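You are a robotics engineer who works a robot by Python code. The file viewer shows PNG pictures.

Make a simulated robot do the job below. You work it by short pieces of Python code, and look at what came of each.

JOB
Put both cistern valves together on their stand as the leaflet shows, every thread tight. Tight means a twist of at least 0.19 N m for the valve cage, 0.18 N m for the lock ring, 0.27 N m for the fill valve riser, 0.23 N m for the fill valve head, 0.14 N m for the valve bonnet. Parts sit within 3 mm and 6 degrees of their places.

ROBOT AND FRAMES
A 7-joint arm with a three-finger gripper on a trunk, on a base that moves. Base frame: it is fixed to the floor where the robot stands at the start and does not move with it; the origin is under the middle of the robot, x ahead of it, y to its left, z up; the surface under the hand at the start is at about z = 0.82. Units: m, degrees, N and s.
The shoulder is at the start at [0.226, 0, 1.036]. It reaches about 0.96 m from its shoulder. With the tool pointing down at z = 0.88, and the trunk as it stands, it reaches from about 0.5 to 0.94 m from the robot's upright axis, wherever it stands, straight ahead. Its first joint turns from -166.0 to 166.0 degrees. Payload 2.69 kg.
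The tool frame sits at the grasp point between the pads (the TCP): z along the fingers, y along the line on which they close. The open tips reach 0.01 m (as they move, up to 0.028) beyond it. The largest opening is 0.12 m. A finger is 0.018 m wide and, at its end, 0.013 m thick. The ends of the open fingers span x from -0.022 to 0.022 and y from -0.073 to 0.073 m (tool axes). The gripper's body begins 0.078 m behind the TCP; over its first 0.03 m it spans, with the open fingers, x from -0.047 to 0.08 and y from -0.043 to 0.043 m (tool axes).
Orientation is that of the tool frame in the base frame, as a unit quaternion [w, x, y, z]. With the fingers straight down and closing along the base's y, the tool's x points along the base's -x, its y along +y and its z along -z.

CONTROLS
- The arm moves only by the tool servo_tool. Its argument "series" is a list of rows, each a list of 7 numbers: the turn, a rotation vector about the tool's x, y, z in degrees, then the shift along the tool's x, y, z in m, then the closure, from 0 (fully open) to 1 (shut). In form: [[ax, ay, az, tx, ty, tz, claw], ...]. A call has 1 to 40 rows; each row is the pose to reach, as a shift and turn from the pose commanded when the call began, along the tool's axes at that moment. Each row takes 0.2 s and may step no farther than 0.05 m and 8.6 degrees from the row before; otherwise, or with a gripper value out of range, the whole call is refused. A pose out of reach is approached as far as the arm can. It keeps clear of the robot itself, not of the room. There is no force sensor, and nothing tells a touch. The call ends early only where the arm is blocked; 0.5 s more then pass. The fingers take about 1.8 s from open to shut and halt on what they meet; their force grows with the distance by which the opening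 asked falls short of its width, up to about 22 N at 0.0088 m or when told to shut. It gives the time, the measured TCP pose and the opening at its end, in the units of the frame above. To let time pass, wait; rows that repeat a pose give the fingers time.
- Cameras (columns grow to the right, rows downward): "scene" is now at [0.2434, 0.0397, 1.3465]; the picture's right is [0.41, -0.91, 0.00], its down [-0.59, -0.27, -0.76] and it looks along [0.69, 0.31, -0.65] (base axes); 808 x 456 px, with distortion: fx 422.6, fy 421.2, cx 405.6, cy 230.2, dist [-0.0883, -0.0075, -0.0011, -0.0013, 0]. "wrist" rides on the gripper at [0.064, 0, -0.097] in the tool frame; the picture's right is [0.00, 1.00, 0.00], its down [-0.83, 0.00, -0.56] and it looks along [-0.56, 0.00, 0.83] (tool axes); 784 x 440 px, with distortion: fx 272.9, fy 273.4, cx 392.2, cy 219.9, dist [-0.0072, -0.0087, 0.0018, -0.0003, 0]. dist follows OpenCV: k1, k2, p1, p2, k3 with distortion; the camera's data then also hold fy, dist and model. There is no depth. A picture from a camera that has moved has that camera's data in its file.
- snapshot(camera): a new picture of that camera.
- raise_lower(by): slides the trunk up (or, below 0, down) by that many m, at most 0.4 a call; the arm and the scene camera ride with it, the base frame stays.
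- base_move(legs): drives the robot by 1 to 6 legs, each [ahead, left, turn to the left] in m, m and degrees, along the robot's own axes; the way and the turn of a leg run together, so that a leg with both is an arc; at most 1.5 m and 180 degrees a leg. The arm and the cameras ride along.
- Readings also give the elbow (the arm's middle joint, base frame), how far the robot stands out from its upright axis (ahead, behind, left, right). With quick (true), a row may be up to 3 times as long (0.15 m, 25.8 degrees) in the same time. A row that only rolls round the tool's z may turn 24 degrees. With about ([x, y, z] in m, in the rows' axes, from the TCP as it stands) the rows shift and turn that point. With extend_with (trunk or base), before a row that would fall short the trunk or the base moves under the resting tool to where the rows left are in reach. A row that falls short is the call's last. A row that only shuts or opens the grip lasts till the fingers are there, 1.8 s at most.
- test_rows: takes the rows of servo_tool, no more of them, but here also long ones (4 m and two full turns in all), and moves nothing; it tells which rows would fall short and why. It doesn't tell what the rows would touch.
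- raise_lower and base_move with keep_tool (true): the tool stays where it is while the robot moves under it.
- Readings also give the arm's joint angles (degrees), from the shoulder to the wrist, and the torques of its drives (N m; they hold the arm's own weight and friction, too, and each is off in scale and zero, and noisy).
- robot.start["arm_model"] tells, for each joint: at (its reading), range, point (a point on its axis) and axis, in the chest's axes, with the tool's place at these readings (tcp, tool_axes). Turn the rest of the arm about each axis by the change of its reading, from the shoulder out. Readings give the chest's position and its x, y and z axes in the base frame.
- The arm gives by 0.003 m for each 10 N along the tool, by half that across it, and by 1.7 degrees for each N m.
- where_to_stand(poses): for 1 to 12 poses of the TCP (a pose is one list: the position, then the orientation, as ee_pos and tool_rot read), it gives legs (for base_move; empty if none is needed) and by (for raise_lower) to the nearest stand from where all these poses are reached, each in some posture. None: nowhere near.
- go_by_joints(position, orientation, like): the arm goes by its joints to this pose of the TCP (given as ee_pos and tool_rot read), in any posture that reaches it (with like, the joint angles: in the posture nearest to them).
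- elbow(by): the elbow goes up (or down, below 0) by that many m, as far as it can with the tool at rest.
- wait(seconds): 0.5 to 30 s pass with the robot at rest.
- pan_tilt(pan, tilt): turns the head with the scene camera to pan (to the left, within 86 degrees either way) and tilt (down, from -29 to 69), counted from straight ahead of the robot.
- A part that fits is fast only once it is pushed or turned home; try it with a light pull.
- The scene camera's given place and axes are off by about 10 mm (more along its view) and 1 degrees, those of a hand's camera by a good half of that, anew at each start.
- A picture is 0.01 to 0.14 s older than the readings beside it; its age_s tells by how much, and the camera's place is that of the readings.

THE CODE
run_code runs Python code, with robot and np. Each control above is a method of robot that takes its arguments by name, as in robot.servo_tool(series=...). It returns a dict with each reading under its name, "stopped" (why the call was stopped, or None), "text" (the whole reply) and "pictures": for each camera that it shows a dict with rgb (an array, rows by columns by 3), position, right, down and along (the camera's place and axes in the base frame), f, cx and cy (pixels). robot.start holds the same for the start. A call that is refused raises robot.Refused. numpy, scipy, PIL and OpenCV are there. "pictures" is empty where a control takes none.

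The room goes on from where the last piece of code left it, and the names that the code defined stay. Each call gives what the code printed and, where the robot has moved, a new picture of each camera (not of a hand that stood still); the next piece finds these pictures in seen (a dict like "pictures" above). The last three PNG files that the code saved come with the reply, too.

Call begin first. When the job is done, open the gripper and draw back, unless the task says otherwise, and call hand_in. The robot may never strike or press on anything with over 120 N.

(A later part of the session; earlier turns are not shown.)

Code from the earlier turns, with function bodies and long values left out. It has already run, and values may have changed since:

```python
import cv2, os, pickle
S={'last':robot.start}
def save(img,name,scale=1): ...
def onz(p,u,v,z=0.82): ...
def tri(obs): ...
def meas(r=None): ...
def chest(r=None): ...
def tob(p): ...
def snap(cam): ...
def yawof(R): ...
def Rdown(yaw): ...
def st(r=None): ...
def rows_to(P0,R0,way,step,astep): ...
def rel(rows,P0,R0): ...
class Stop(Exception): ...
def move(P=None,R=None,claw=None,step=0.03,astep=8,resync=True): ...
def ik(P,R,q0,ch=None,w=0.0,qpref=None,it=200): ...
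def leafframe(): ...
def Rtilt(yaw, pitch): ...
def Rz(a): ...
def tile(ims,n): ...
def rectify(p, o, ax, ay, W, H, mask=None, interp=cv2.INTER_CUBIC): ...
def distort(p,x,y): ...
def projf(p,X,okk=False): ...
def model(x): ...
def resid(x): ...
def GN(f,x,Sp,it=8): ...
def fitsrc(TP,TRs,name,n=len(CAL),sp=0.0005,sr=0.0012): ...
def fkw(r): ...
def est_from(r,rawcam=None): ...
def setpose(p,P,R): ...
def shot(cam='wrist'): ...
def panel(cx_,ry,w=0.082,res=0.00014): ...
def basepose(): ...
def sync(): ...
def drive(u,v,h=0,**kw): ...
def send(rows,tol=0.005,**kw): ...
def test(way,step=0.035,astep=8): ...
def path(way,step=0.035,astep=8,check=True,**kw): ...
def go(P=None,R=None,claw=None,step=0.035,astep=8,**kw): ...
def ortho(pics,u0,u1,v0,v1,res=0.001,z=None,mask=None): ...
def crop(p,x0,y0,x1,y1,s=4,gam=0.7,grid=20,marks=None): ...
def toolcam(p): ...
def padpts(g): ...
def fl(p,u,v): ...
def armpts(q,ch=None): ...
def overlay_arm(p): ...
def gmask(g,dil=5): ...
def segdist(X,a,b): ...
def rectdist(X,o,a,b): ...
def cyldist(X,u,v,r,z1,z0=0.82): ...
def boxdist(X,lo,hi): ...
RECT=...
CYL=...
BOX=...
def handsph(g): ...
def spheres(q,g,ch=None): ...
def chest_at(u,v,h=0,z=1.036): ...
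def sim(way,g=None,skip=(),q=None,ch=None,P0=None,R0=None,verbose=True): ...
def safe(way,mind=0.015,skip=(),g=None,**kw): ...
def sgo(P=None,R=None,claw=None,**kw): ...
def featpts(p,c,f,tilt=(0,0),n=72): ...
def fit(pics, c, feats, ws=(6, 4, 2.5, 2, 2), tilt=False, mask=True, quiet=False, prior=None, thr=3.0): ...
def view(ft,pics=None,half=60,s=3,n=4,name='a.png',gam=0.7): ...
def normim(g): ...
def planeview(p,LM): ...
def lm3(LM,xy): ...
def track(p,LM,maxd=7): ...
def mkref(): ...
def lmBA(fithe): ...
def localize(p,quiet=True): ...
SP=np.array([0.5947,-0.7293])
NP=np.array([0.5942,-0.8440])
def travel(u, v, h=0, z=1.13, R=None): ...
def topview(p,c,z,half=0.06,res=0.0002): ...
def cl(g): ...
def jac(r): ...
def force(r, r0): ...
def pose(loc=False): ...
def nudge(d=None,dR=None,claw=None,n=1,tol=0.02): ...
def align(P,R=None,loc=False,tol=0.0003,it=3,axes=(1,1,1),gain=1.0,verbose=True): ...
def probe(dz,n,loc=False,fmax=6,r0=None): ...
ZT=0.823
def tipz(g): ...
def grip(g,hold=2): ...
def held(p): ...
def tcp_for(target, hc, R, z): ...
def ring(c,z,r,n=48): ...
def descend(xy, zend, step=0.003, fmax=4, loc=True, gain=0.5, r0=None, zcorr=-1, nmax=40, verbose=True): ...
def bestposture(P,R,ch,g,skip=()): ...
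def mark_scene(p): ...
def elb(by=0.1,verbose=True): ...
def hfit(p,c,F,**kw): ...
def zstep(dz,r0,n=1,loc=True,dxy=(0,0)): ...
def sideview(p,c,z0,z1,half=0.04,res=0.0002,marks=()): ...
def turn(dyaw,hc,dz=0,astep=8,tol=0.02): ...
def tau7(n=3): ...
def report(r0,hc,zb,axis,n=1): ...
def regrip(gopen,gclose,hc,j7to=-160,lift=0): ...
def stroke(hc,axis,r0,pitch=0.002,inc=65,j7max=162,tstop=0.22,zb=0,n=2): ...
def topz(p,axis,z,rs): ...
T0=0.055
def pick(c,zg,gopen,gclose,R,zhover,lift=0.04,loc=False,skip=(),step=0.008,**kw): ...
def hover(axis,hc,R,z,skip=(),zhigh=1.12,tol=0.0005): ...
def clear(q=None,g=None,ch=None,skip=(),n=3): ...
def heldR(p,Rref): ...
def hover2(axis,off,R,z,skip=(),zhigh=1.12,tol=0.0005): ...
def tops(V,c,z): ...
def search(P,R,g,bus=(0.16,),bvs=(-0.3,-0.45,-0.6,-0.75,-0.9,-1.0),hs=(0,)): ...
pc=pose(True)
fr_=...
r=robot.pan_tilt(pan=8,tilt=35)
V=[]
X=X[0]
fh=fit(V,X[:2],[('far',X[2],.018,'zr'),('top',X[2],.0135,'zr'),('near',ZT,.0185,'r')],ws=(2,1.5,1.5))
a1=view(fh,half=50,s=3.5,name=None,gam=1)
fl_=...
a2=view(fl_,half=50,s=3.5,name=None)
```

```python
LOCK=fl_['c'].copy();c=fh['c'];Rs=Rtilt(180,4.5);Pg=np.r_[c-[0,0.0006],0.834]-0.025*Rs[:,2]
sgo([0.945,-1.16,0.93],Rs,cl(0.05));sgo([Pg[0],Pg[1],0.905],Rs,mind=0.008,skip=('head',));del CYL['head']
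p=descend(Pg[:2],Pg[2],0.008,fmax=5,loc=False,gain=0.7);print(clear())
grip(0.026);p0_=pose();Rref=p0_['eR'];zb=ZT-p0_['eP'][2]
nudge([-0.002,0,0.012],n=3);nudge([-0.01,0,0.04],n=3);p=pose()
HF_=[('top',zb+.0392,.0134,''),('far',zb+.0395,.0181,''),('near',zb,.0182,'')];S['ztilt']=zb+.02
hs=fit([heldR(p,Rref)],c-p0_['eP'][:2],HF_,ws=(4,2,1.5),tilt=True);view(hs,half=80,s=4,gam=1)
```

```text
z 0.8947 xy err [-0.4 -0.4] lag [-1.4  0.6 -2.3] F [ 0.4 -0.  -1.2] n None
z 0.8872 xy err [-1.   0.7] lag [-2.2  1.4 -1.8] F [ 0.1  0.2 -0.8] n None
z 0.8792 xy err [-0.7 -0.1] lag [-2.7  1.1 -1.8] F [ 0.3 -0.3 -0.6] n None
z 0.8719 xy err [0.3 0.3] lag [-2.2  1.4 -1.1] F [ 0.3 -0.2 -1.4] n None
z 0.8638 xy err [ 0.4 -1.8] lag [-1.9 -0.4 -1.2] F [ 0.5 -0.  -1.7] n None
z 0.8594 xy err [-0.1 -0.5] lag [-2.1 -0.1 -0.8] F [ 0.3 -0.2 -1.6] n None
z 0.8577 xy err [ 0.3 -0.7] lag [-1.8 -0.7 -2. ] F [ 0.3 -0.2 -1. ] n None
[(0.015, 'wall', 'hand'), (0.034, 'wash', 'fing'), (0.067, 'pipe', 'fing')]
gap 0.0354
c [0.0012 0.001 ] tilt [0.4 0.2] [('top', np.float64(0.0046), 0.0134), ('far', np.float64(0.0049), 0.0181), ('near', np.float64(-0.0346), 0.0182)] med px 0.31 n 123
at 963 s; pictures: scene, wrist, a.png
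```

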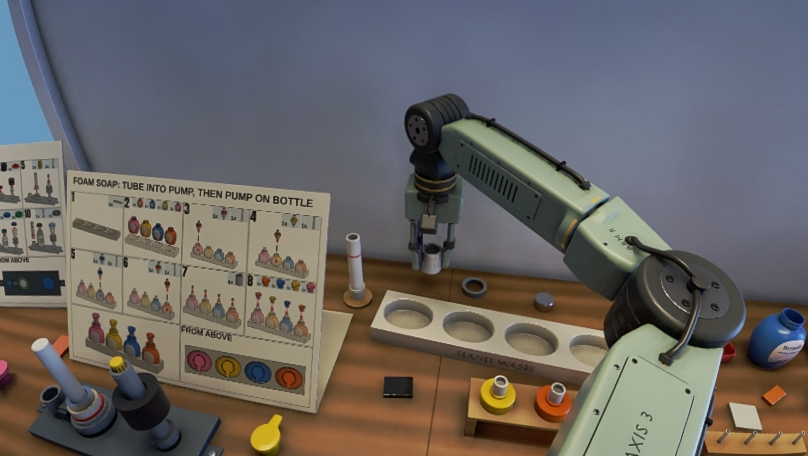

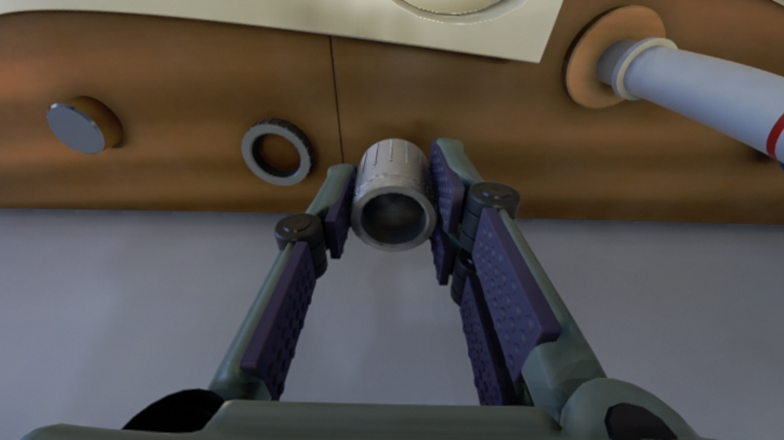

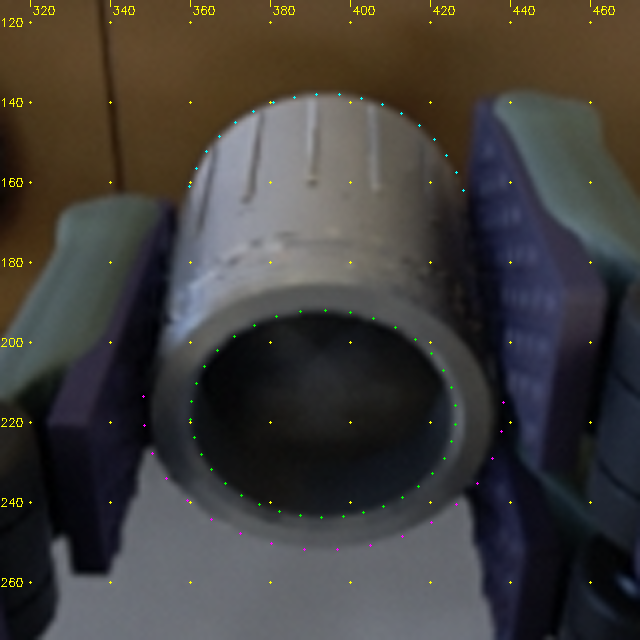

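```python
OFF=hs['c'].copy();zbH=zb;TMP=np.array([0.635,-1.11])
safe([([0.93,-1.15,1.0],None,None),([0.74,-1.13,1.03],None,None)],mind=0.01)
drive(0.05,-1.2)
def setdown(xy,R,zb,gopen,loc=False):
    sgo([xy[0],xy[1],ZT-zb+0.03],R);r0=S['last']
    p=descend(xy,ZT-zb+0.003,0.008,fmax=5,loc=loc,gain=0.5,verbose=False)
    p=descend(xy,ZT-zb-0.003,0.001,fmax=2.5,loc=loc,gain=0.0,nmax=7)
    nudge([0,0,0.0007]);grip(gopen);return p
p=setdown(TMP-OFF,Rref,zbH,0.052)
nudge([0,0,0.012],n=2);go([TMP[0],TMP[1],0.873],Rdown(180));p=pose(True)
HFw=[('top',ZT+.0392,.0134,''),('far',ZT+.0395,.0181,''),('near',ZT,.0182,'')]
fh=fit([p],TMP,HFw,ws=(4,2,1.5));c=fh['c']
p0_,p=pick(c-[0,0.0006],0.855,0.052,0.026,Rdown(180),0.868,loc=True,step=0.004)
zbH=ZT-p0_['eP'][2];HF_=[('top',zbH+.0392,.0134,''),('far',zbH+.0395,.0181,''),('near',zbH,.0182,'')]
hs=hfit(p,[0,0],HF_,ws=(4,2,1.5),tilt=True);view(hs,half=80,s=4,gam=1)
```

```text
t 966.5 P [ 0.6502 -1.1267  1.0266] yaw -180.0 zax [ 0.079  0.002 -0.997] gap 0.0354 stop None
   j [55.6, 108.6, -63.1, 119.0, 115.6, -101.3, 72.0] tau [0.99, 13.37, 9.44, -3.1, 0.15, 0.15, 0.1] base [ 0.048 -1.201] 2.0 elb [ 0.499 -1.452  1.162] trunk [-0.612, 0.001]
z 0.8586 xy err [0.9 0.1] lag [-0.1  0.2  0.1] F [ 0.2 -0.1  0.3] n None
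z 0.8586 xy err [0.8 0.2] lag [-0.1  0.2  1.1] F [ 0.4  0.4 -0.7] n None
z 0.8583 xy err [0.8 0.9] lag [-0.2  1.   1.8] F [-0.2  0.1  3. ] n None
contact
gap 0.0527
c [ 0.6359 -1.1105] tilt  [('top', 0.8622, 0.0134), ('far', 0.8625, 0.0181), ('near', 0.823, 0.0182)] med px 0.42 n 145
z 0.8559 xy err [ 0. -0.] lag [-0.1  0.4  1.1] F [ 0.4  0.1 -0.2] n 0
z 0.8542 xy err [-0.2 -0.8] lag [-0.3 -0.4  0.3] F [0.2 0.2 0.1] n 0
gap 0.0351
grasp z [ 0.6357 -1.112   0.8542] gap 0.0351
c [-0.     -0.0008] tilt [0.  0.5] [('top', np.float64(0.008), 0.0134), ('far', np.float64(0.0083), 0.0181), ('near', np.float64(-0.0312), 0.0182)] med px 0.32 n 145
at 982 s; pictures: scene, wrist, a.png
```

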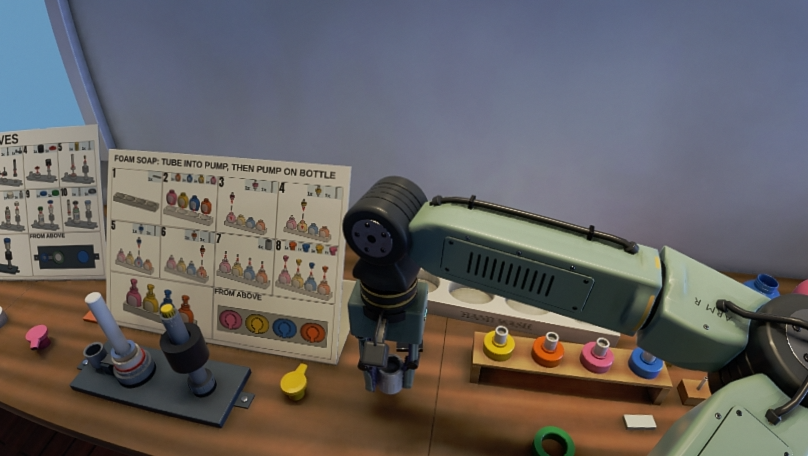

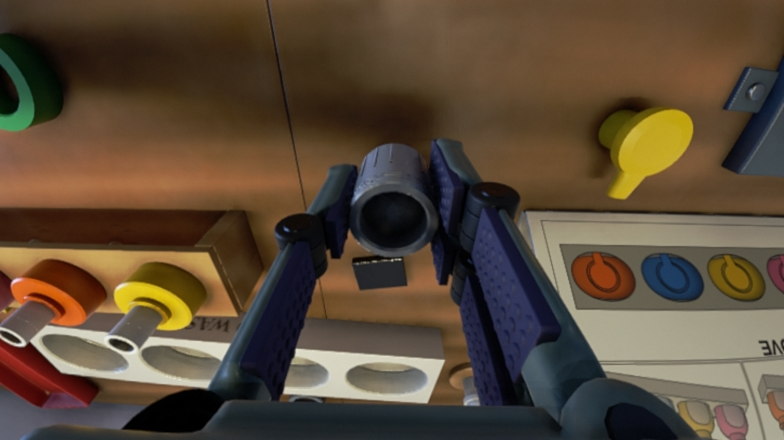

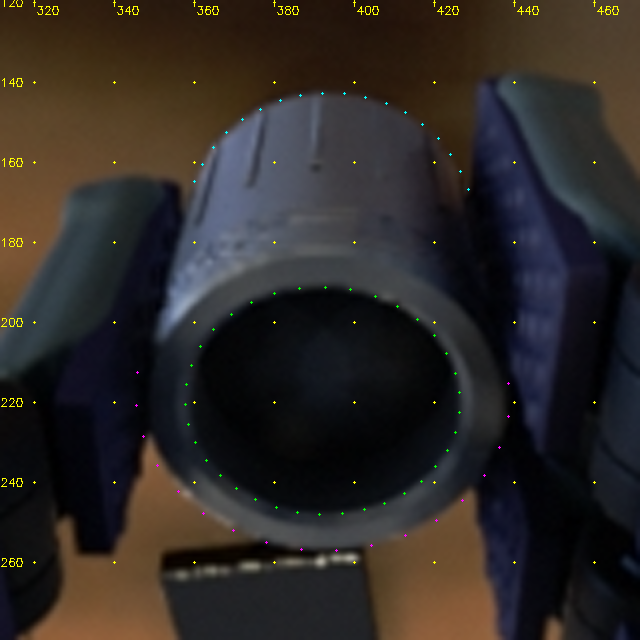

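```python
HH=np.array([0.0,-0.0007])
travel(0.03,-0.95)
r=robot.pan_tilt(pan=12,tilt=36);S['last']=r
Rg=Rdown(260);P,p=hover(NP,HH,Rg,1.001-zbH+0.005,skip=('fill',),tol=0.0004);R0_=S['last']
p=descend(P[:2],0.970-zbH,0.002,fmax=3.5,gain=0.4);print('bottom',p['eP'][2]+zbH)
```

```text
t 987.9 P [ 0.606  -0.8285  1.1274] yaw -179.8 zax [-0.004  0.001 -1.   ] gap 0.0351 stop None
   j [48.0, 118.3, -57.2, 105.6, 128.6, -109.2, 74.7] tau [0.39, 12.9, 8.22, -3.9, 0.32, -0.03, 0.06] base [ 0.036 -0.949] 2.0 elb [ 0.494 -1.141  1.225] trunk [-0.612, 0.001]
  align err [ 2.56 -1.08  1.58] 0.23 nloc 126
  align err [ 0.59 -0.61 -0.14] 0.21 nloc 127
  align err [ 0.38  0.45 -0.02] 0.32 nloc 128
[(0.067, 'fillfloat', 'fing'), (0.084, 'flush', 'fing'), (0.129, 'rib1', 'fing')]
z 1.0346 xy err [ 0.8 -0.4] lag [-1.6  0.6 -1.6] F [-0.4 -0.5 -0.1] n 127
z 1.0331 xy err [0.7 0.3] lag [-1.4  1.1 -1.1] F [-0.1 -0.5  0.6] n 127
z 1.0308 xy err [0.7 0.1] lag [-1.   1.1 -1.4] F [-0.1 -0.5  0.4] n 126
z 1.0281 xy err [0.8 0.1] lag [-0.7  1.1 -2.1] F [ 0.  -0.5  0.5] n 123
z 1.0271 xy err [0.5 0.9] lag [-0.6  2.  -1.1] F [-0.2 -0.6  0.8] n 120
z 1.0248 xy err [-0.4  0.8] lag [-1.4  2.2 -1.4] F [-0.2 -0.4  0.5] n 119
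z 1.0226 xy err [-0.1 -0.3] lag [-1.3  1.4 -1.6] F [-0.1 -0.7  0.7] n 119
z 1.0215 xy err [-0.2 -0.2] lag [-1.4  1.4 -0.7] F [-0.3 -0.5  0.6] n 117
z 1.0193 xy err [-0.2 -0.2] lag [-1.4  1.3 -0.9] F [-0.1 -0.6  0.7] n 114
z 1.0170 xy err [ 0.1 -1.3] lag [-1.3  0.1 -1.2] F [-0.2 -0.6  0.8] n 113
z 1.0158 xy err [-0.2 -1. ] lag [-1.5 -0.1 -0.4] F [-0.2 -0.3  0.9] n 110
z 1.0140 xy err [-0.4 -0.8] lag [-1.8 -0.3 -0.2] F [-1.2 -1.   1.1] n 109
z 1.0140 xy err [-0.4 -0.7] lag [-1.9 -0.5  1.8] F [-2.4 -3.7  6.4] n 109
contact
bottom 0.9828038957658604
at 1000 s; pictures: scene, wrist
```

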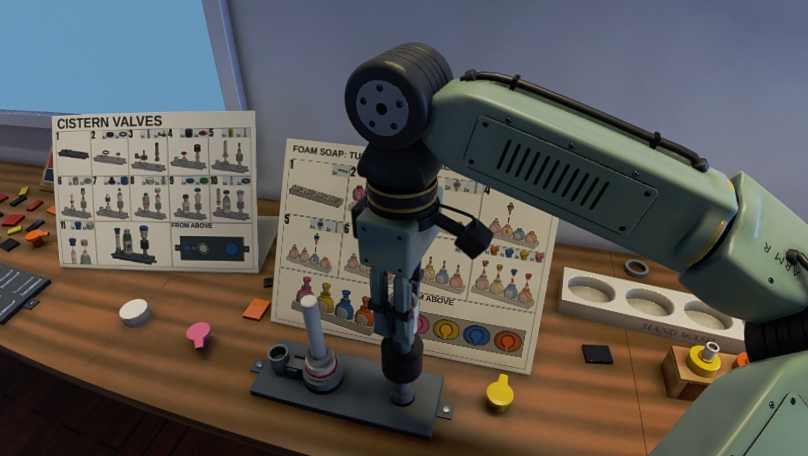

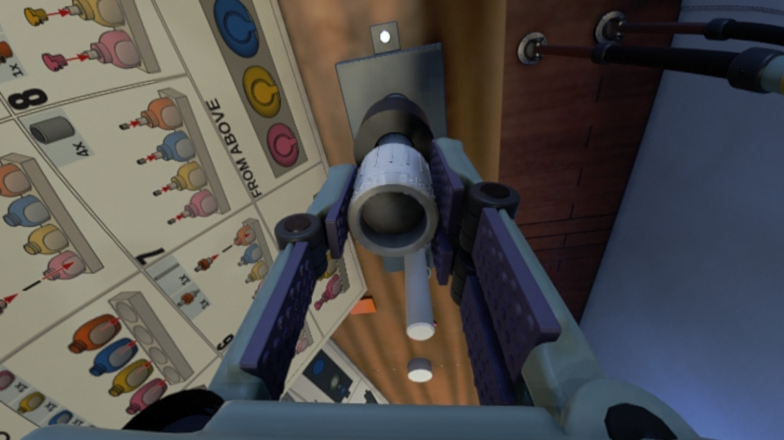

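```python
nudge([0.0001,0.0006,0.0003])
for i in range(4):
    turn(-40,HH,-0.0002);p,t=report(R0_,HH,zbH,NP,2)
    if abs(t)>0.2: break
p=zstep(0.002,R0_,2)
```

```text
j7 36.2 yaw 220.1 ylag 0.44 bottom 0.9823 ax err [-0.7 -0.2] zlag 1.2 F [-6.  -5.1  5.8] t7 0.070 gap 0.0351 n 145
j7 76.6 yaw 179.8 ylag 0.15 bottom 0.9819 ax err [-0.6  0.2] zlag 1.0 F [-4.  -2.7  2.6] t7 0.105 gap 0.0351 n 57
j7 116.7 yaw 140.0 ylag 0.35 bottom 0.9815 ax err [-0.5  0.4] zlag 0.8 F [-0.6 -3.6  5.4] t7 0.135 gap 0.0351 n 136
j7 156.0 yaw 99.8 ylag 0.14 bottom 0.9813 ax err [-0.3  0.6] zlag 0.8 F [-1.9 -4.2  5.2] t7 0.090 gap 0.0351 n 84
cmd 1.0137 est [ 0.5933 -0.8435  1.0126] lag [-1.9  0.2 -1.1] F [-3.  -2.4 -0.2] gap 0.0351 n 84
cmd 1.0157 est [ 0.5933 -0.8436  1.0125] lag [-1.9  0.1 -3.2] F [-0.9 -0.9 -5.5] gap 0.0351 n 84
at 1009 s; pictures: scene, wrist
```

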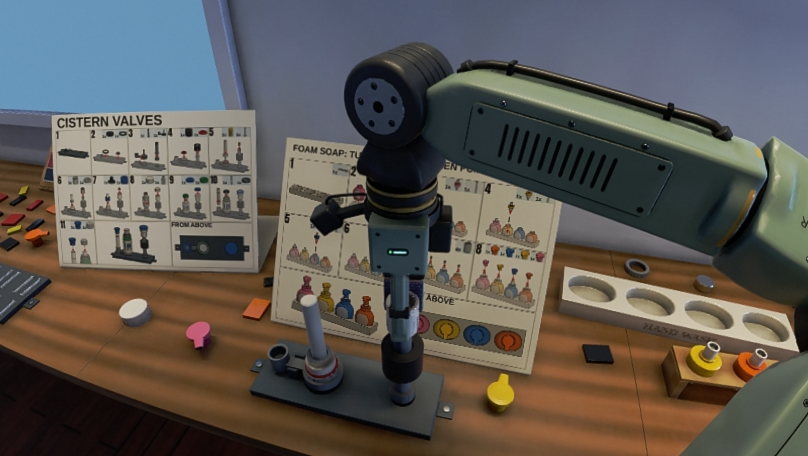

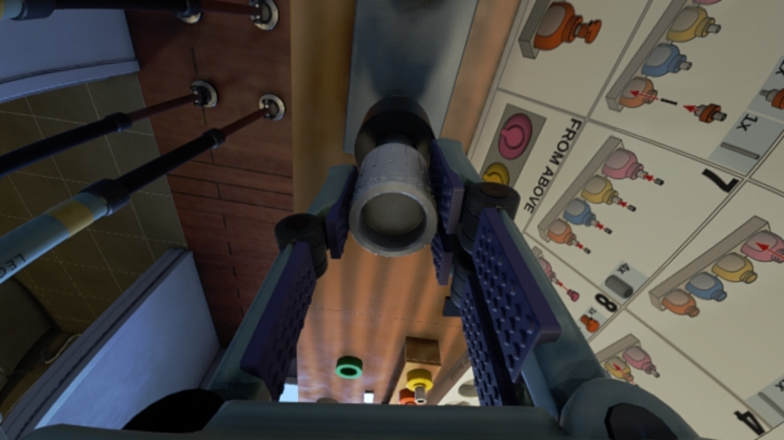

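```python
nudge([-0.0003,-0.0004,-0.0033]);zt=0.9813+0.0392
for k in range(5):
    r0=regrip(0.05,0.025,HH);nudge([0,0,-0.0005])
    p,t=stroke(HH,NP,r0,zb=zbH,inc=40,tstop=0.19,pitch=0.003)
    zt=topz(p,NP,p['eP'][2]+zbH+0.0392,(.0134,));print('top',zt)
    if t>0.19: break
    nudge([0,0,0.0005])
```

```text
j7 -154.3 yaw 55.8 ylag 0.10 bottom 0.9792 ax err [0.5 0.7] zlag -1.6 F [ 0.5 -0.2 -0.9] t7 0.080 gap 0.0349 n 78
j7 -118.6 yaw 15.7 ylag -0.05 bottom 0.9792 ax err [ 0.7 -0.3] zlag -1.2 F [ 0.7 -3.2 -1.1] t7 0.070 gap 0.0349 n 0
j7 -79.6 yaw 335.9 ylag 0.17 bottom 0.9793 ax err [ 0.5 -0.6] zlag -0.8 F [-2.5 -4.1 -0.7] t7 0.120 gap 0.0349 n 62
j7 -39.3 yaw 295.9 ylag 0.14 bottom 0.9791 ax err [ 0.1 -0.9] zlag -0.6 F [-2.2 -4.6 -1.1] t7 0.095 gap 0.0349 n 142
j7 1.1 yaw 255.7 ylag -0.04 bottom 0.9788 ax err [-0.6 -0.8] zlag -0.6 F [-2.2 -3.7 -0.3] t7 0.085 gap 0.0349 n 120
j7 40.5 yaw 215.8 ylag 0.02 bottom 0.9782 ax err [-1.  -0.2] zlag -0.8 F [-2.9 -4.1 -1.3] t7 0.090 gap 0.0349 n 126
j7 80.5 yaw 175.8 ylag 0.02 bottom 0.9779 ax err [-0.7  0.4] zlag -0.8 F [-3.1 -1.4 -0.8] t7 0.090 gap 0.0349 n 63
j7 120.6 yaw 135.9 ylag 0.14 bottom 0.9776 ax err [-0.3  0.5] zlag -0.8 F [-3.4 -1.2 -0.7] t7 0.085 gap 0.0349 n 124
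j7 160.1 yaw 95.6 ylag -0.14 bottom 0.9774 ax err [-0.2  0.7] zlag -0.7 F [-0.   0.3  2.2] t7 0.070 gap 0.0349 n 88
stroke 320 deg, dz -1.79 mm
top 1.0179458147299976
j7 -155.3 yaw 56.1 ylag 0.26 bottom 0.9767 ax err [0.6 0.7] zlag -1.3 F [ 1.5 -2.6 -0.1] t7 0.140 gap 0.0353 n 75
j7 -119.2 yaw 15.8 ylag -0.04 bottom 0.9770 ax err [ 0.6 -0.5] zlag -0.7 F [-1.5 -4.4  2.4] t7 0.100 gap 0.0353 n 0
j7 -78.4 yaw 335.8 ylag 0.01 bottom 0.9769 ax err [ 0.4 -0.7] zlag -0.5 F [-1.1 -5.5 -0.7] t7 0.110 gap 0.0353 n 62
j7 -38.7 yaw 295.7 ylag -0.15 bottom 0.9767 ax err [-0.  -0.8] zlag -0.4 F [-1.1 -6.7  0.5] t7 0.115 gap 0.0353 n 141
j7 0.3 yaw 255.9 ylag 0.08 bottom 0.9763 ax err [-0.6 -0.7] zlag -0.4 F [-4.8 -4.7 -0. ] t7 0.125 gap 0.0353 n 115
j7 41.5 yaw 215.8 ylag -0.03 bottom 0.9759 ax err [-0.8  0.1] zlag -0.5 F [-4.3 -4.1  0.1] t7 0.100 gap 0.0353 n 125
j7 80.7 yaw 176.1 ylag 0.24 bottom 0.9755 ax err [-0.5  0.5] zlag -0.6 F [-2.8 -1.   0.5] t7 0.125 gap 0.0353 n 62
j7 120.0 yaw 136.1 ylag 0.29 bottom 0.9752 ax err [-0.2  0.4] zlag -0.5 F [-0.7  1.4 -0.8] t7 0.070 gap 0.0353 n 120
j7 159.7 yaw 95.7 ylag -0.15 bottom 0.9750 ax err [-0.   0.7] zlag -0.4 F [0.3 0.2 2.7] t7 0.140 gap 0.0353 n 87
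stroke 320 deg, dz -1.71 mm
top 1.0160435640909178
j7 -154.8 yaw 55.7 ylag 0.21 bottom 0.9743 ax err [1.  1.6] zlag -1.1 F [ 2.1 -1.3 -0.4] t7 0.120 gap 0.0353 n 70
j7 -119.1 yaw 15.8 ylag 0.23 bottom 0.9740 ax err [ 1.5 -0.2] zlag -1.1 F [ 3.7 -2.5  0.3] t7 0.110 gap 0.0353 n 0
j7 -78.8 yaw 335.8 ylag 0.26 bottom 0.9746 ax err [ 1.  -0.7] zlag -0.1 F [ 4.5 -7.7  0.8] t7 0.135 gap 0.0353 n 62
j7 -39.4 yaw 295.8 ylag 0.26 bottom 0.9744 ax err [ 0.4 -1.5] zlag -0.0 F [ 1.4 -6.1 -0. ] t7 0.100 gap 0.0353 n 141
j7 1.7 yaw 255.8 ylag 0.23 bottom 0.9740 ax err [-0.6 -1.3] zlag -0.0 F [-1.6 -6.   0.4] t7 0.105 gap 0.0353 n 115
j7 41.4 yaw 215.5 ylag 0.01 bottom 0.9734 ax err [-1.3 -0.5] zlag -0.3 F [-4.7 -5.1 -0.3] t7 0.080 gap 0.0353 n 123
j7 80.7 yaw 175.7 ylag 0.13 bottom 0.9730 ax err [-1.1  0.3] zlag -0.4 F [-5.5 -1.7  2.4] t7 0.065 gap 0.0353 n 63
j7 121.0 yaw 135.7 ylag 0.14 bottom 0.9729 ax err [-0.7  0.7] zlag -0.2 F [-3.3 -0.9 -0. ] t7 0.095 gap 0.0353 n 118
j7 160.0 yaw 95.7 ylag 0.16 bottom 0.9725 ax err [-0.1  1. ] zlag -0.2 F [-4.   2.  -0.7] t7 0.105 gap 0.0353 n 88
stroke 320 deg, dz -1.75 mm
top 1.0143896652940565
j7 -154.8 yaw 55.7 ylag 0.16 bottom 0.9727 ax err [0.8 1.2] zlag 0.0 F [2.7 0.6 4.7] t7 0.120 gap 0.0344 n 68
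j7 -118.8 yaw 15.8 ylag 0.23 bottom 0.9734 ax err [ 0.9 -0.1] zlag 1.1 F [ 0.3 -3.4  3.8] t7 0.105 gap 0.0344 n 0
j7 -78.7 yaw 335.7 ylag 0.17 bottom 0.9732 ax err [ 1.1 -0.9] zlag 1.2 F [ 0.5 -5.2  4.4] t7 0.105 gap 0.0344 n 61
j7 -39.2 yaw 295.8 ylag 0.23 bottom 0.9729 ax err [ 0.3 -1.4] zlag 1.2 F [-1.8 -6.5  3.7] t7 0.110 gap 0.0344 n 141
j7 0.9 yaw 255.8 ylag 0.24 bottom 0.9725 ax err [-0.8 -1.4] zlag 1.1 F [-2.2 -3.9  6.5] t7 0.110 gap 0.0344 n 111
j7 40.6 yaw 215.7 ylag 0.18 bottom 0.9720 ax err [-1.5 -0.3] zlag 0.9 F [-5.2 -4.6  6.1] t7 0.110 gap 0.0344 n 120
j7 81.0 yaw 175.8 ylag 0.22 bottom 0.9716 ax err [-1.3  0.5] zlag 0.9 F [-2.8 -0.8  3.9] t7 0.095 gap 0.0344 n 66
j7 121.5 yaw 135.5 ylag 0.01 bottom 0.9714 ax err [-0.6  1. ] zlag 1.0 F [-2.9 -0.9  3.5] t7 0.075 gap 0.0344 n 118
j7 159.5 yaw 95.6 ylag 0.09 bottom 0.9712 ax err [-0.   1.3] zlag 1.2 F [-0.7  0.1  6.8] t7 0.165 gap 0.0344 n 88
stroke 320 deg, dz -1.53 mm
top 1.0127560315244544
j7 -153.5 yaw 55.4 ylag 0.16 bottom 0.9701 ax err [0.6 0.8] zlag 0.0 F [ 3.2 -1.6  4.4] t7 0.170 gap 0.0351 n 65
j7 -117.6 yaw 15.7 ylag 0.48 bottom 0.9705 ax err [ 0.2 -0.2] zlag 0.8 F [ 1.2 -2.5 -0.5] t7 0.295 gap 0.0351 n 0
stroke 40 deg, dz 0.47 mm
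top 1.013610614200701
at 1130 s; pictures: scene, wrist
```

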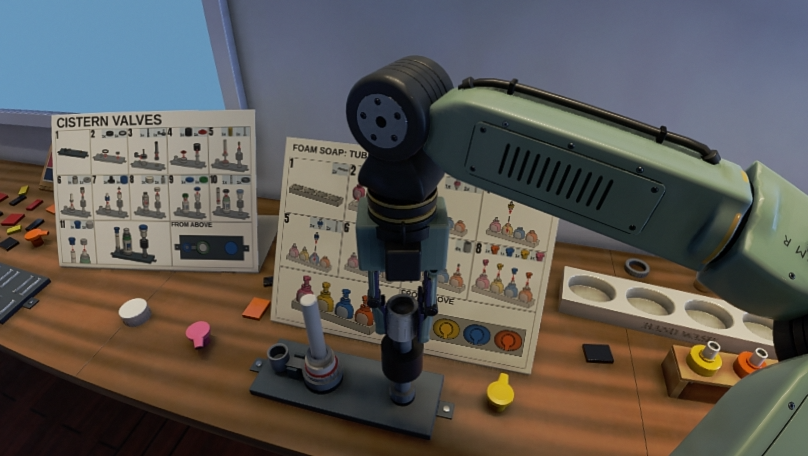

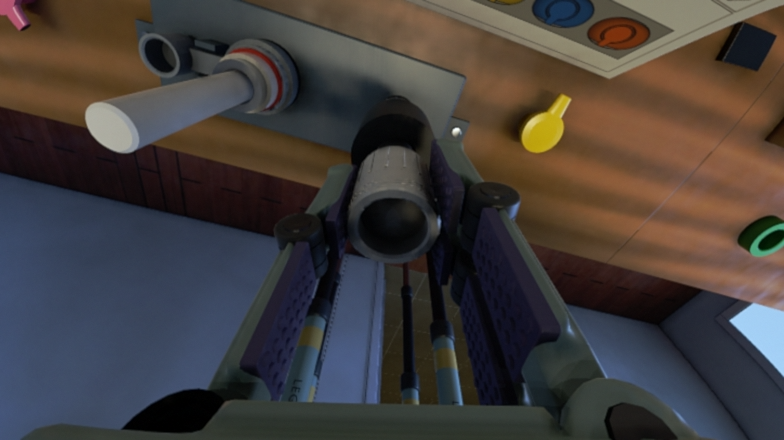

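```python
def tighten(hc,axis,r0,zb,target,step=3,nmax=12,n=6):
    TP=[];ts=[]
    for i in range(nmax):
        turn(-step,hc,tol=0.03);p,t=report(r0,hc,zb,axis,n);TP.append(p);ts.append(t-T0)
        if t-T0>target or S['last']['joint angles'][6]>165: break
    print('net',np.round(ts,3));return TP
TP=tighten(HH,NP,r0,zbH,0.315,nmax=8)
save(np.hstack([crop(q,345,135,445,265,2,0.8,0) for q in TP]),'a.png')
```

```text
j7 -114.7 yaw 12.5 ylag 0.27 bottom 0.9709 ax err [ 0.2 -0.6] zlag 1.2 F [ 3.1 -1.6  2.8] t7 0.235 gap 0.0351 n 0
j7 -112.1 yaw 9.7 ylag 0.46 bottom 0.9704 ax err [ 0.6 -0.7] zlag 0.7 F [ 0.3 -2.3  2.8] t7 0.240 gap 0.0351 n 0
j7 -109.4 yaw 6.7 ylag 0.46 bottom 0.9700 ax err [ 0.4 -0.6] zlag 0.3 F [ 0.2 -2.7  2.7] t7 0.263 gap 0.0351 n 0
j7 -106.8 yaw 3.6 ylag 0.36 bottom 0.9703 ax err [ 0.1 -0.6] zlag 0.6 F [ 0.7 -2.7  1.6] t7 0.263 gap 0.0351 n 0
j7 -104.2 yaw 0.8 ylag 0.57 bottom 0.9705 ax err [ 0.1 -0.5] zlag 0.8 F [ 0.9 -2.9 -0.1] t7 0.228 gap 0.0351 n 0
j7 -100.7 yaw 357.7 ylag 0.46 bottom 0.9710 ax err [ 0.1 -0.5] zlag 1.3 F [ 0.1  0.5 -0.3] t7 0.228 gap 0.0351 n 0
j7 -98.0 yaw 354.8 ylag 0.53 bottom 0.9707 ax err [ 0.7 -1. ] zlag 1.0 F [ 1.1 -2.6 -0.2] t7 0.270 gap 0.0348 n 0
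j7 -95.2 yaw 351.6 ylag 0.40 bottom 0.9711 ax err [ 0.7 -0.8] zlag 1.4 F [ 1.  -3.2  0.2] t7 0.248 gap 0.0348 n 0
net [0.18  0.185 0.208 0.208 0.173 0.173 0.215 0.193]
at 1154 s; pictures: scene, wrist, a.png
```

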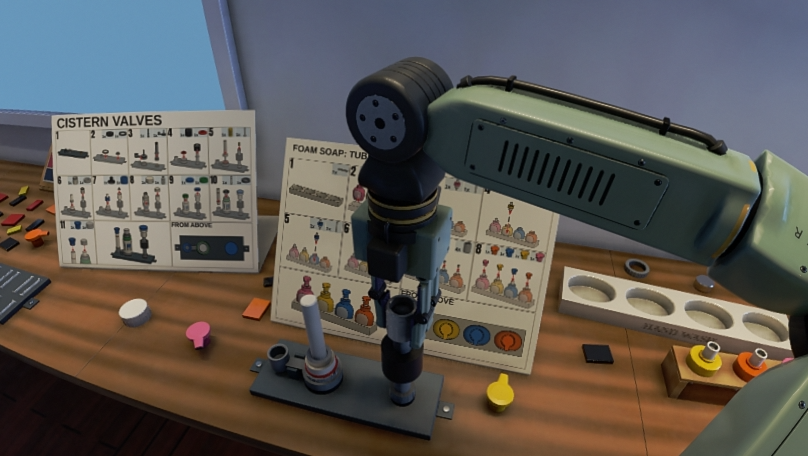

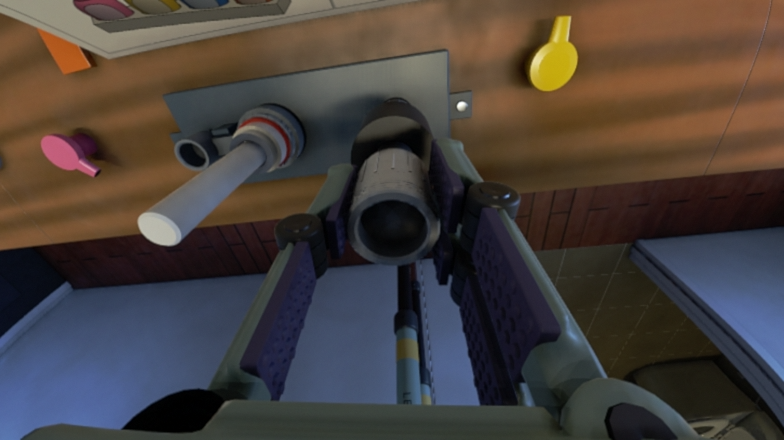

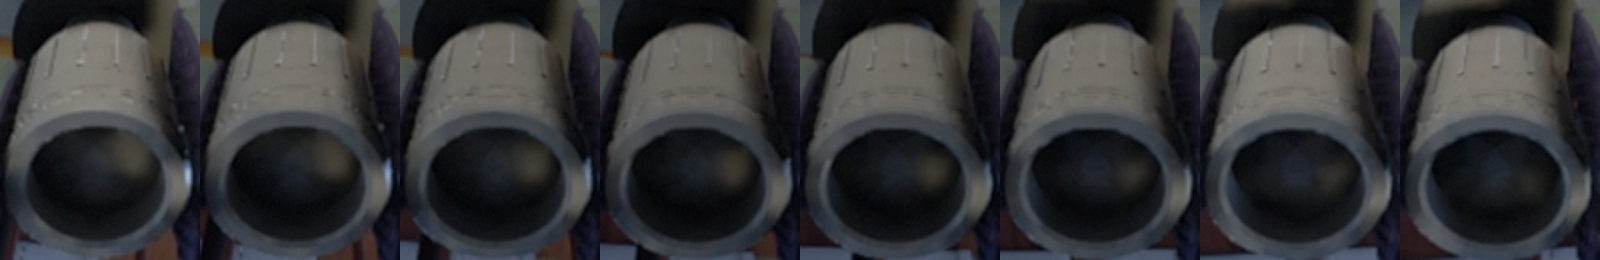

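```python
def unwrap(p,axis,r,z0,z1,half=55,res=0.25):
    d=p['position'][:2]-axis;a0=np.degrees(np.arctan2(d[1],d[0]));a0=np.round(a0/res)*res
    a=np.arange(-half,half,res)+a0;zs=np.linspace(z0,z1,24)
    X=np.stack([axis[0]+r*np.cos(np.radians(a))[None]+0*zs[:,None],axis[1]+r*np.sin(np.radians(a))[None]+0*zs[:,None],zs[:,None]+0*a[None]],-1)
    uv=projf(p,X.reshape(-1,3)).reshape(len(zs),len(a),2).astype(np.float32)
    g=cv2.remap(cv2.cvtColor(p['rgb'],cv2.COLOR_RGB2GRAY).astype(np.float32),uv[...,0],uv[...,1],cv2.INTER_CUBIC).mean(0)
    from scipy.ndimage import gaussian_filter1d as gf
    return a,g/gf(g,24)-1
def groove_phase(p,axis,r,z0,z1,N,half=45):
    a,g=unwrap(p,axis,r,z0,z1,half);w=np.hanning(len(a));e=np.abs(g)
    c=((e-e.mean())*w*np.exp(1j*np.radians(a)*N)).sum();return np.degrees(np.angle(c))/N,abs(c)/w.sum()
for q in TP:
    ff=fit([q],NP,[('top',1.0125,.0134,'')],ws=(4,2,1.5),mask=False,quiet=True)
    print('%.1f'%(yawof(q['eR'])%360),[np.round(groove_phase(q,ff['c'],.0182,.977,.992,N),3) for N in (14,16,18)])
r=turn(-24,HH,tol=0.03);ts=[r['joint torques'][6]]
for i in range(8): ts.append(robot.wait(seconds=0.5)['joint torques'][6])
print(ts);S['last']=robot.wait(seconds=0.5);q=pose()
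ff=fit([q],NP,[('top',1.0125,.0134,'')],ws=(4,2,1.5),mask=False,quiet=True)
print('%.1f'%(yawof(q['eR'])%360),[np.round(groove_phase(q,ff['c'],.0182,.977,.992,N),3) for N in (14,16,18)])
```

```text
12.5 [array([-1.969,  0.007]), array([-0.295,  0.01 ]), array([1.068, 0.01 ])]
9.7 [array([-2.929,  0.006]), array([-1.634,  0.008]), array([-0.393,  0.009])]
6.7 [array([-2.389,  0.006]), array([-2.191,  0.008]), array([-1.319,  0.008])]
3.6 [array([-4.923,  0.004]), array([-4.31 ,  0.005]), array([-3.18 ,  0.005])]
0.8 [array([-4.969,  0.002]), array([-4.192,  0.003]), array([-3.142,  0.004])]
357.7 [array([-3.617,  0.004]), array([-4.35 ,  0.006]), array([-4.487,  0.006])]
354.8 [array([-5.122,  0.005]), array([-5.341,  0.007]), array([-5.578,  0.006])]
351.6 [array([-6.21 ,  0.009]), array([-6.567,  0.011]), array([-6.834,  0.01 ])]
[0.4, 0.33, 0.26, 0.22, 0.24, 0.23, 0.24, 0.21, 0.21]
327.6 [array([10.973,  0.012]), array([6.266, 0.015]), array([2.06 , 0.014])]
at 1160 s; pictures: scene, wrist
```

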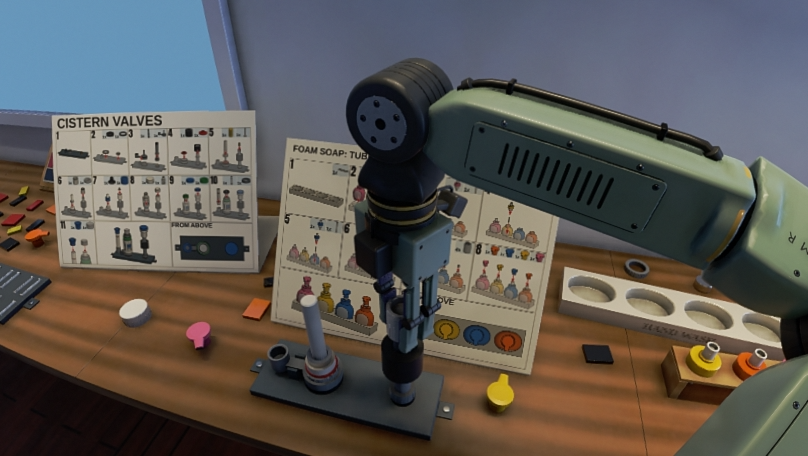

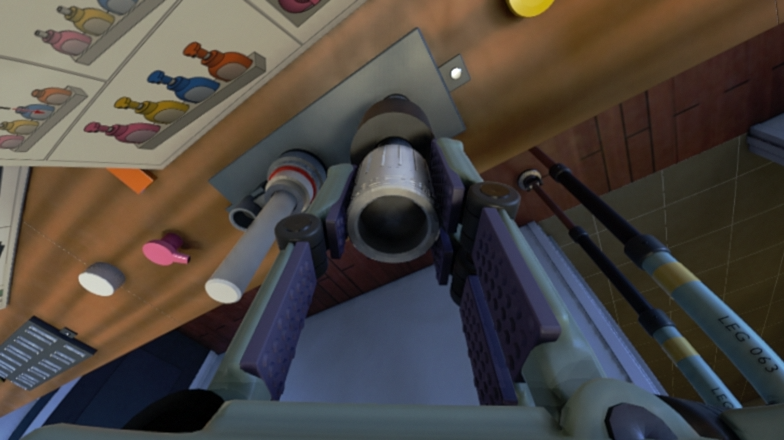

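```python
print(CYL); print(RECT); print(BOX)
print(S['P'], S['last'].keys())
st()
```

```text
{'cage': (0.55, -1.53, 0.03, 0.965), 'pipe': (0.91, -1.018, 0.016, 0.97), 'bottleB': (0.885, -1.72, 0.05, 0.93), 'flush': (np.float64(0.5947), np.float64(-0.7293), 0.011, 0.995), 'fill': (np.float64(0.5942), np.float64(-0.844), 0.012, 1.001), 'fillfloat': (np.float64(0.5942), np.float64(-0.844), 0.026, 0.944)}
{'cist': (array([ 0.6861, -0.1105,  0.8283]), array([ 0.0942, -0.4072, -0.0012]), array([0.146, 0.033, 0.26 ])), 'soap': (array([ 0.677, -0.598,  0.825]), array([ 0.   , -0.421,  0.   ]), array([0.152, 0.   , 0.261])), 'mosaic': (array([0.92 , 0.25 , 0.825]), array([ 0.  , -0.37,  0.  ]), array([0.07, 0.  , 0.13])), 'rib0': (array([ 0.87 , -0.68 ,  0.825]), array([-0.08,  0.  ,  0.19]), array([-0.07,  0.  , -0.03])), 'rib1': (array([ 0.87 , -0.935,  0.825]), array([-0.08,  0.  ,  0.19]), array([-0.07,  0.  , -0.03]))}
{'rack': ([0.685, -1.5, 0.82], [0.745, -1.22, 0.9]), 'wash': ([0.78, -1.46, 0.82], [0.91, -1.055, 0.85]), 'stand': ([0.547, -0.895, 0.82], [0.643, -0.637, 0.84])}
[ 0.5959 -0.8434  1.0009] dict_keys(['stopped', 'text', 'time', 'ee_pos', 'tool_rot', 'finger_gap', 'joint angles', 'joint torques', 'elbow', 'trunk travel left (down, up)', 'robot x, y, heading', 'stands out', 'chest position', 'chest axes', 'head pan, tilt', 'pictures'])
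t 1160.0 P [ 0.5938 -0.8431  1.0019] yaw -32.5 zax [ 0.  0. -1.] gap 0.0348 stop None
   j [54.4, 111.1, -66.3, 123.4, 120.7, -96.5, -70.2] tau [0.66, 12.11, 8.85, -4.1, -0.18, 0.33, 0.23] base [ 0.036 -0.949] 2.0 elb [ 0.485 -1.183  1.177] trunk [-0.612, 0.001]
at 1160 s; pictures: none, as the robot has not moved
```

```python
q0=pose(True);print(groove_phase(q0,ff['c'],.0182,.977,.992,16))
r=turn(-24,HH);print(r['joint torques'][6]-T0, r['joint angles'][6])
q1=pose(True);print(groove_phase(q1,ff['c'],.0182,.977,.992,16), q1['eP'])
r=turn(-24,HH);print(r['joint torques'][6]-T0, r['joint angles'][6])
q2=pose(True);print(groove_phase(q2,ff['c'],.0182,.977,.992,16), q2['eP'])
save(tile([crop(q,292,150,492,400,2) for q in (q0,q1,q2)],3),'a.png')
```

```text
(np.float64(7.994678666157719), np.float64(0.014621722813760049))
0.325 -46.8
(np.float64(8.984476501972445), np.float64(0.011531586131130232)) [ 0.5945 -0.8446  1.0018]
0.275 -22.9
(np.float64(10.11339858800403), np.float64(0.004644938347295663)) [ 0.5948 -0.8446  1.0013]
at 1162 s; pictures: scene, wrist, a.png
```

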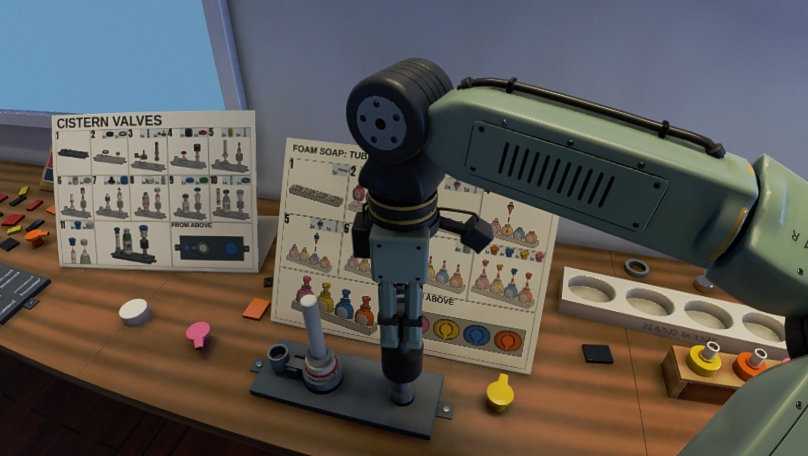

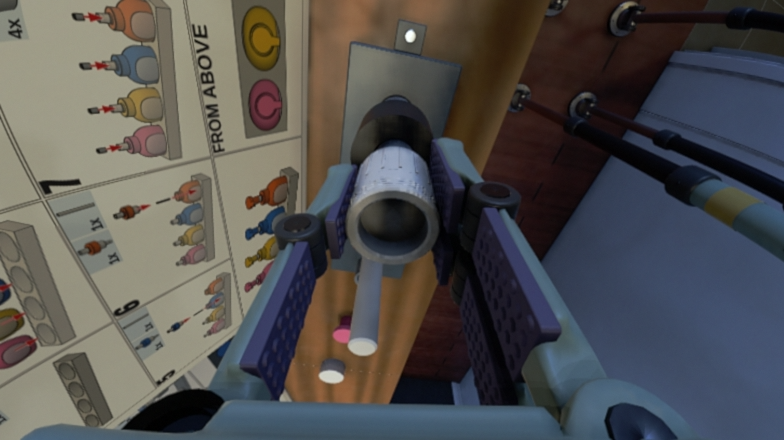

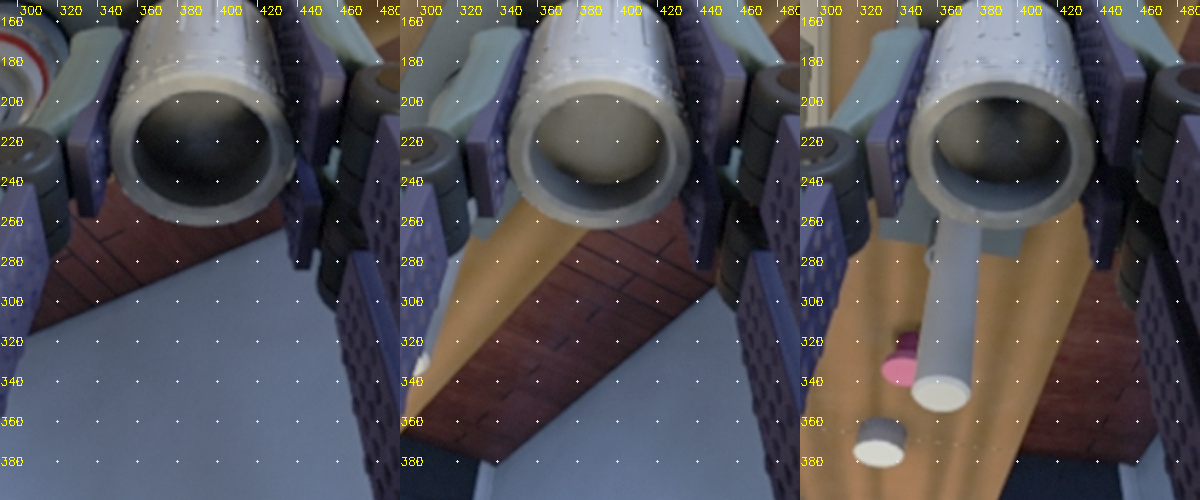

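```python
for d in (11,33,11,33):
    r=turn(-d,HH);t=r['joint torques'][6]-T0
    q=pose(True);print(d,round(t,3),r['joint angles'][6],np.round(groove_phase(q,ff['c'],.0182,.977,.992,16),3),q['eP'].round(4),q['nloc'])
save(crop(q,292,100,492,300,4),'a.png')
```

```text
11 0.115 -10.9 [3.875 0.002] [ 0.5942 -0.8438  1.0011] 89
33 0.195 21.4 [0.318 0.021] [ 0.5944 -0.8437  1.0012] 154
11 0.335 33.0 [-0.131  0.019] [ 0.5948 -0.8441  1.0009] 148
33 0.265 65.0 [-5.154  0.03 ] [ 0.5945 -0.8445  1.0009] 65
at 1166 s; pictures: scene, wrist, a.png
```

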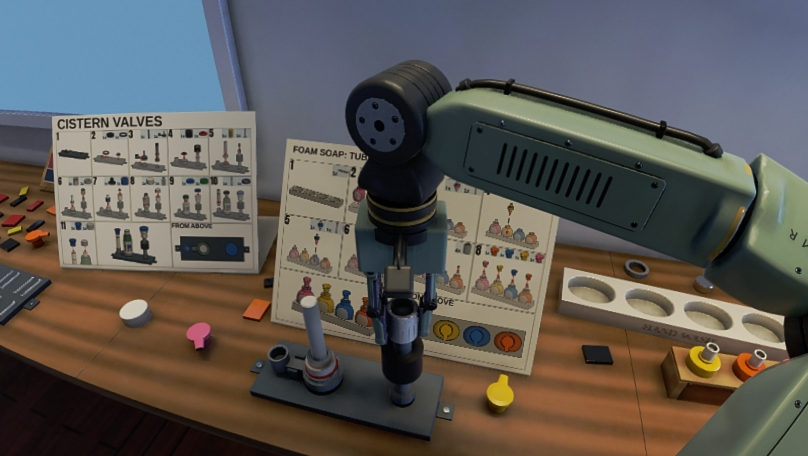

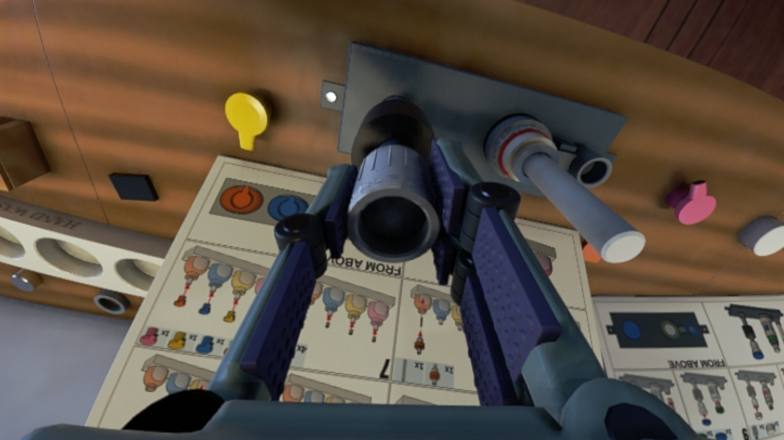

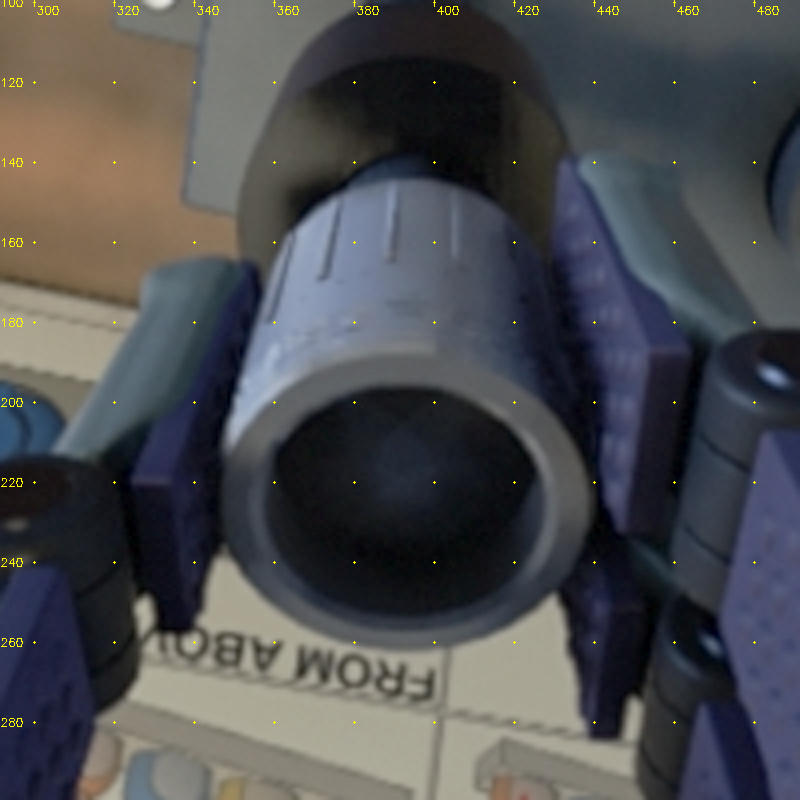

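```python
grip(0.055)
nudge([0,0,0.05],n=4)
CYL['fill']=(0.5942,-0.844,0.018,1.013)
sgo([0.594,-0.844,1.12],Rdown(180))
p=pose(True);pw=p
st()
print(fit([p],NP,[('top',1.0125,0.0134,'z'),('top',1.0125,0.0175,'z')],mask=False))
```

```text
gap 0.0551
t 1169.4 P [ 0.5958 -0.8455  1.1176] yaw 180.0 zax [-0.002  0.005 -1.   ] gap 0.0551 stop None
   j [53.2, 118.5, -56.2, 109.7, 130.3, -107.2, 73.8] tau [0.19, 11.61, 8.2, -3.94, 0.32, 0.01, 0.03] base [ 0.036 -0.949] 2.0 elb [ 0.477 -1.162  1.221] trunk [-0.612, 0.001]
c [ 0.5935 -0.8442] tilt  [('top', np.float64(1.0144), 0.0134), ('top', np.float64(1.0023), 0.0175)] med px 0.29 n 132
{'c': array([ 0.5935, -0.8442]), 'F': [['top', np.float64(1.0144105535513237), 0.0134, 'z'], ['top', np.float64(1.0023244126545112), 0.0175, 'z']], 'tilt': (0, 0), 'pics': [{'position': array([ 0.5338, -0.8448,  1.2128]), 'right': array([-0.0103,  0.9999, -0.0095]), 'down': array([0.8279, 0.0138, 0.5607]), 'along': array([ 0.5608, -0.0021, -0.8279]), 'f': 272.9, 'cx': 392.2, 'cy': 219.9, 'fy': 273.4, 'dist': array([-0.0072, -0.0087,  0.0018, -0.0003,  0.    ]), 'model': 'radial', 'age_s': 0.026, 'rgb': array([[[ 79,  63,  67],
        [ 77,  61,  65],
        [ 76,  59,  64],
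        ...,
        [ 55,  33,  27],
        [ 55,  33,  28],
        [ 52,  29,  25]],

       [[ 80,  63,  67],
        [ 79,  62,  66],
        [ 78,  60,  65],
        ...,
        [ 56,  33,  26],
        [ 54,  31,  25],
        [ 53,  29,  24]],

       [[ 79,  62,  66],
        [ 79,  61,  66],
        [ 78,  61,  66],
        ...,
        [ 57,  33,  27],
        [ 56,  32,  26],
        [ 54,  31,  25]],

       ...,

       [[114, 126, 152],
        [116, 127, 153],
        [115, 126, 152],
        ...,
        [107, 161, 205],
        [106, 160, 204],
        [106, 160, 204]],

       [[116, 127, 152],
        [114, 125, 151],
        [114, 126, 151],
        ...,
        [106, 160, 204],
        [107, 161, 206],
        [106, 160, 204]],

       [[115, 125, 151],
        [115, 126, 152],
        [114, 126, 151],
        ...,
        [105, 159, 204],
        [104, 158, 204],
        [105, 159, 205]]], shape=(440, 784, 3), dtype=uint8), 'cam': 'wrist', 'tP': array([ 0.5958, -0.8455,  1.1176]), 'tR': array([[-1.    ,  0.0003, -0.0025],
       [ 0.0003,  1.    ,  0.0051],
       [ 0.0025,  0.0051, -1.    ]]), 'gap': 0.0551, 'id': 712, 'head': [12.0, 36.0], 'base': [0.6159, -0.7223, 40.3], 'cP': array([ 0.594, -0.844,  1.12 ]), 'cR': array([[-1.,  0., -0.],
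       [ 0.,  1., -0.],
       [-0., -0., -1.]]), 'r': {'stopped': None, 'time': 1169.4, 'ee_pos': [0.9916, -0.2943, 1.1176], 'tool_rot': [-0.002, -0.328, 0.945, 0.002], 'finger_gap': 0.0551, 'joint angles': [53.2, 118.5, -56.2, 109.7, 130.3, -107.2, 73.8], 'joint torques': [0.19, 11.61, 8.2, -3.94, 0.32, 0.01, 0.03], 'elbow': [1.0944, -0.6165, 1.2213], "joints allow a turn about the tool's z of": [100.0, -250.0], 'trunk travel left (down, up)': [-0.612, 0.001], 'robot x, y, heading': [0.6159, -0.7223, 40.3], 'stands out': [0.612, 0.306, 0.306, 0.306], 'chest position': [0.7099, -0.6423, 1.0346], 'chest axes': [[0.7626, 0.6469, -0.0002], [-0.6469, 0.7626, 0.0], [0.0001, 0.0001, 1.0]], 'head pan, tilt': [12.0, 36.0]}, 'raw': (array([ 0.5285, -0.8476,  1.2144]), array([[-0.0055,  0.8328,  0.5536],
       [ 1.    ,  0.0014,  0.008 ],
       [ 0.0059,  0.5536, -0.8328]])), 'eP': array([ 0.5941, -0.8456,  1.117 ]), 'eR': array([[-1.    , -0.002 , -0.0032],
       [-0.002 ,  1.    ,  0.0054],
       [ 0.0032,  0.0054, -1.    ]]), 'eP0': array([ 0.5939, -0.8456,  1.1175]), 'eR0': array([[-1.    , -0.0018, -0.0034],
       [-0.0018,  1.    ,  0.0053],
       [ 0.0034,  0.0053, -1.    ]]), 'nloc': 101, 'sd': array([0.0005, 0.0007, 0.0006, 0.0002, 0.0002, 0.0001])}]}
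at 1169 s; pictures: scene, wrist
```

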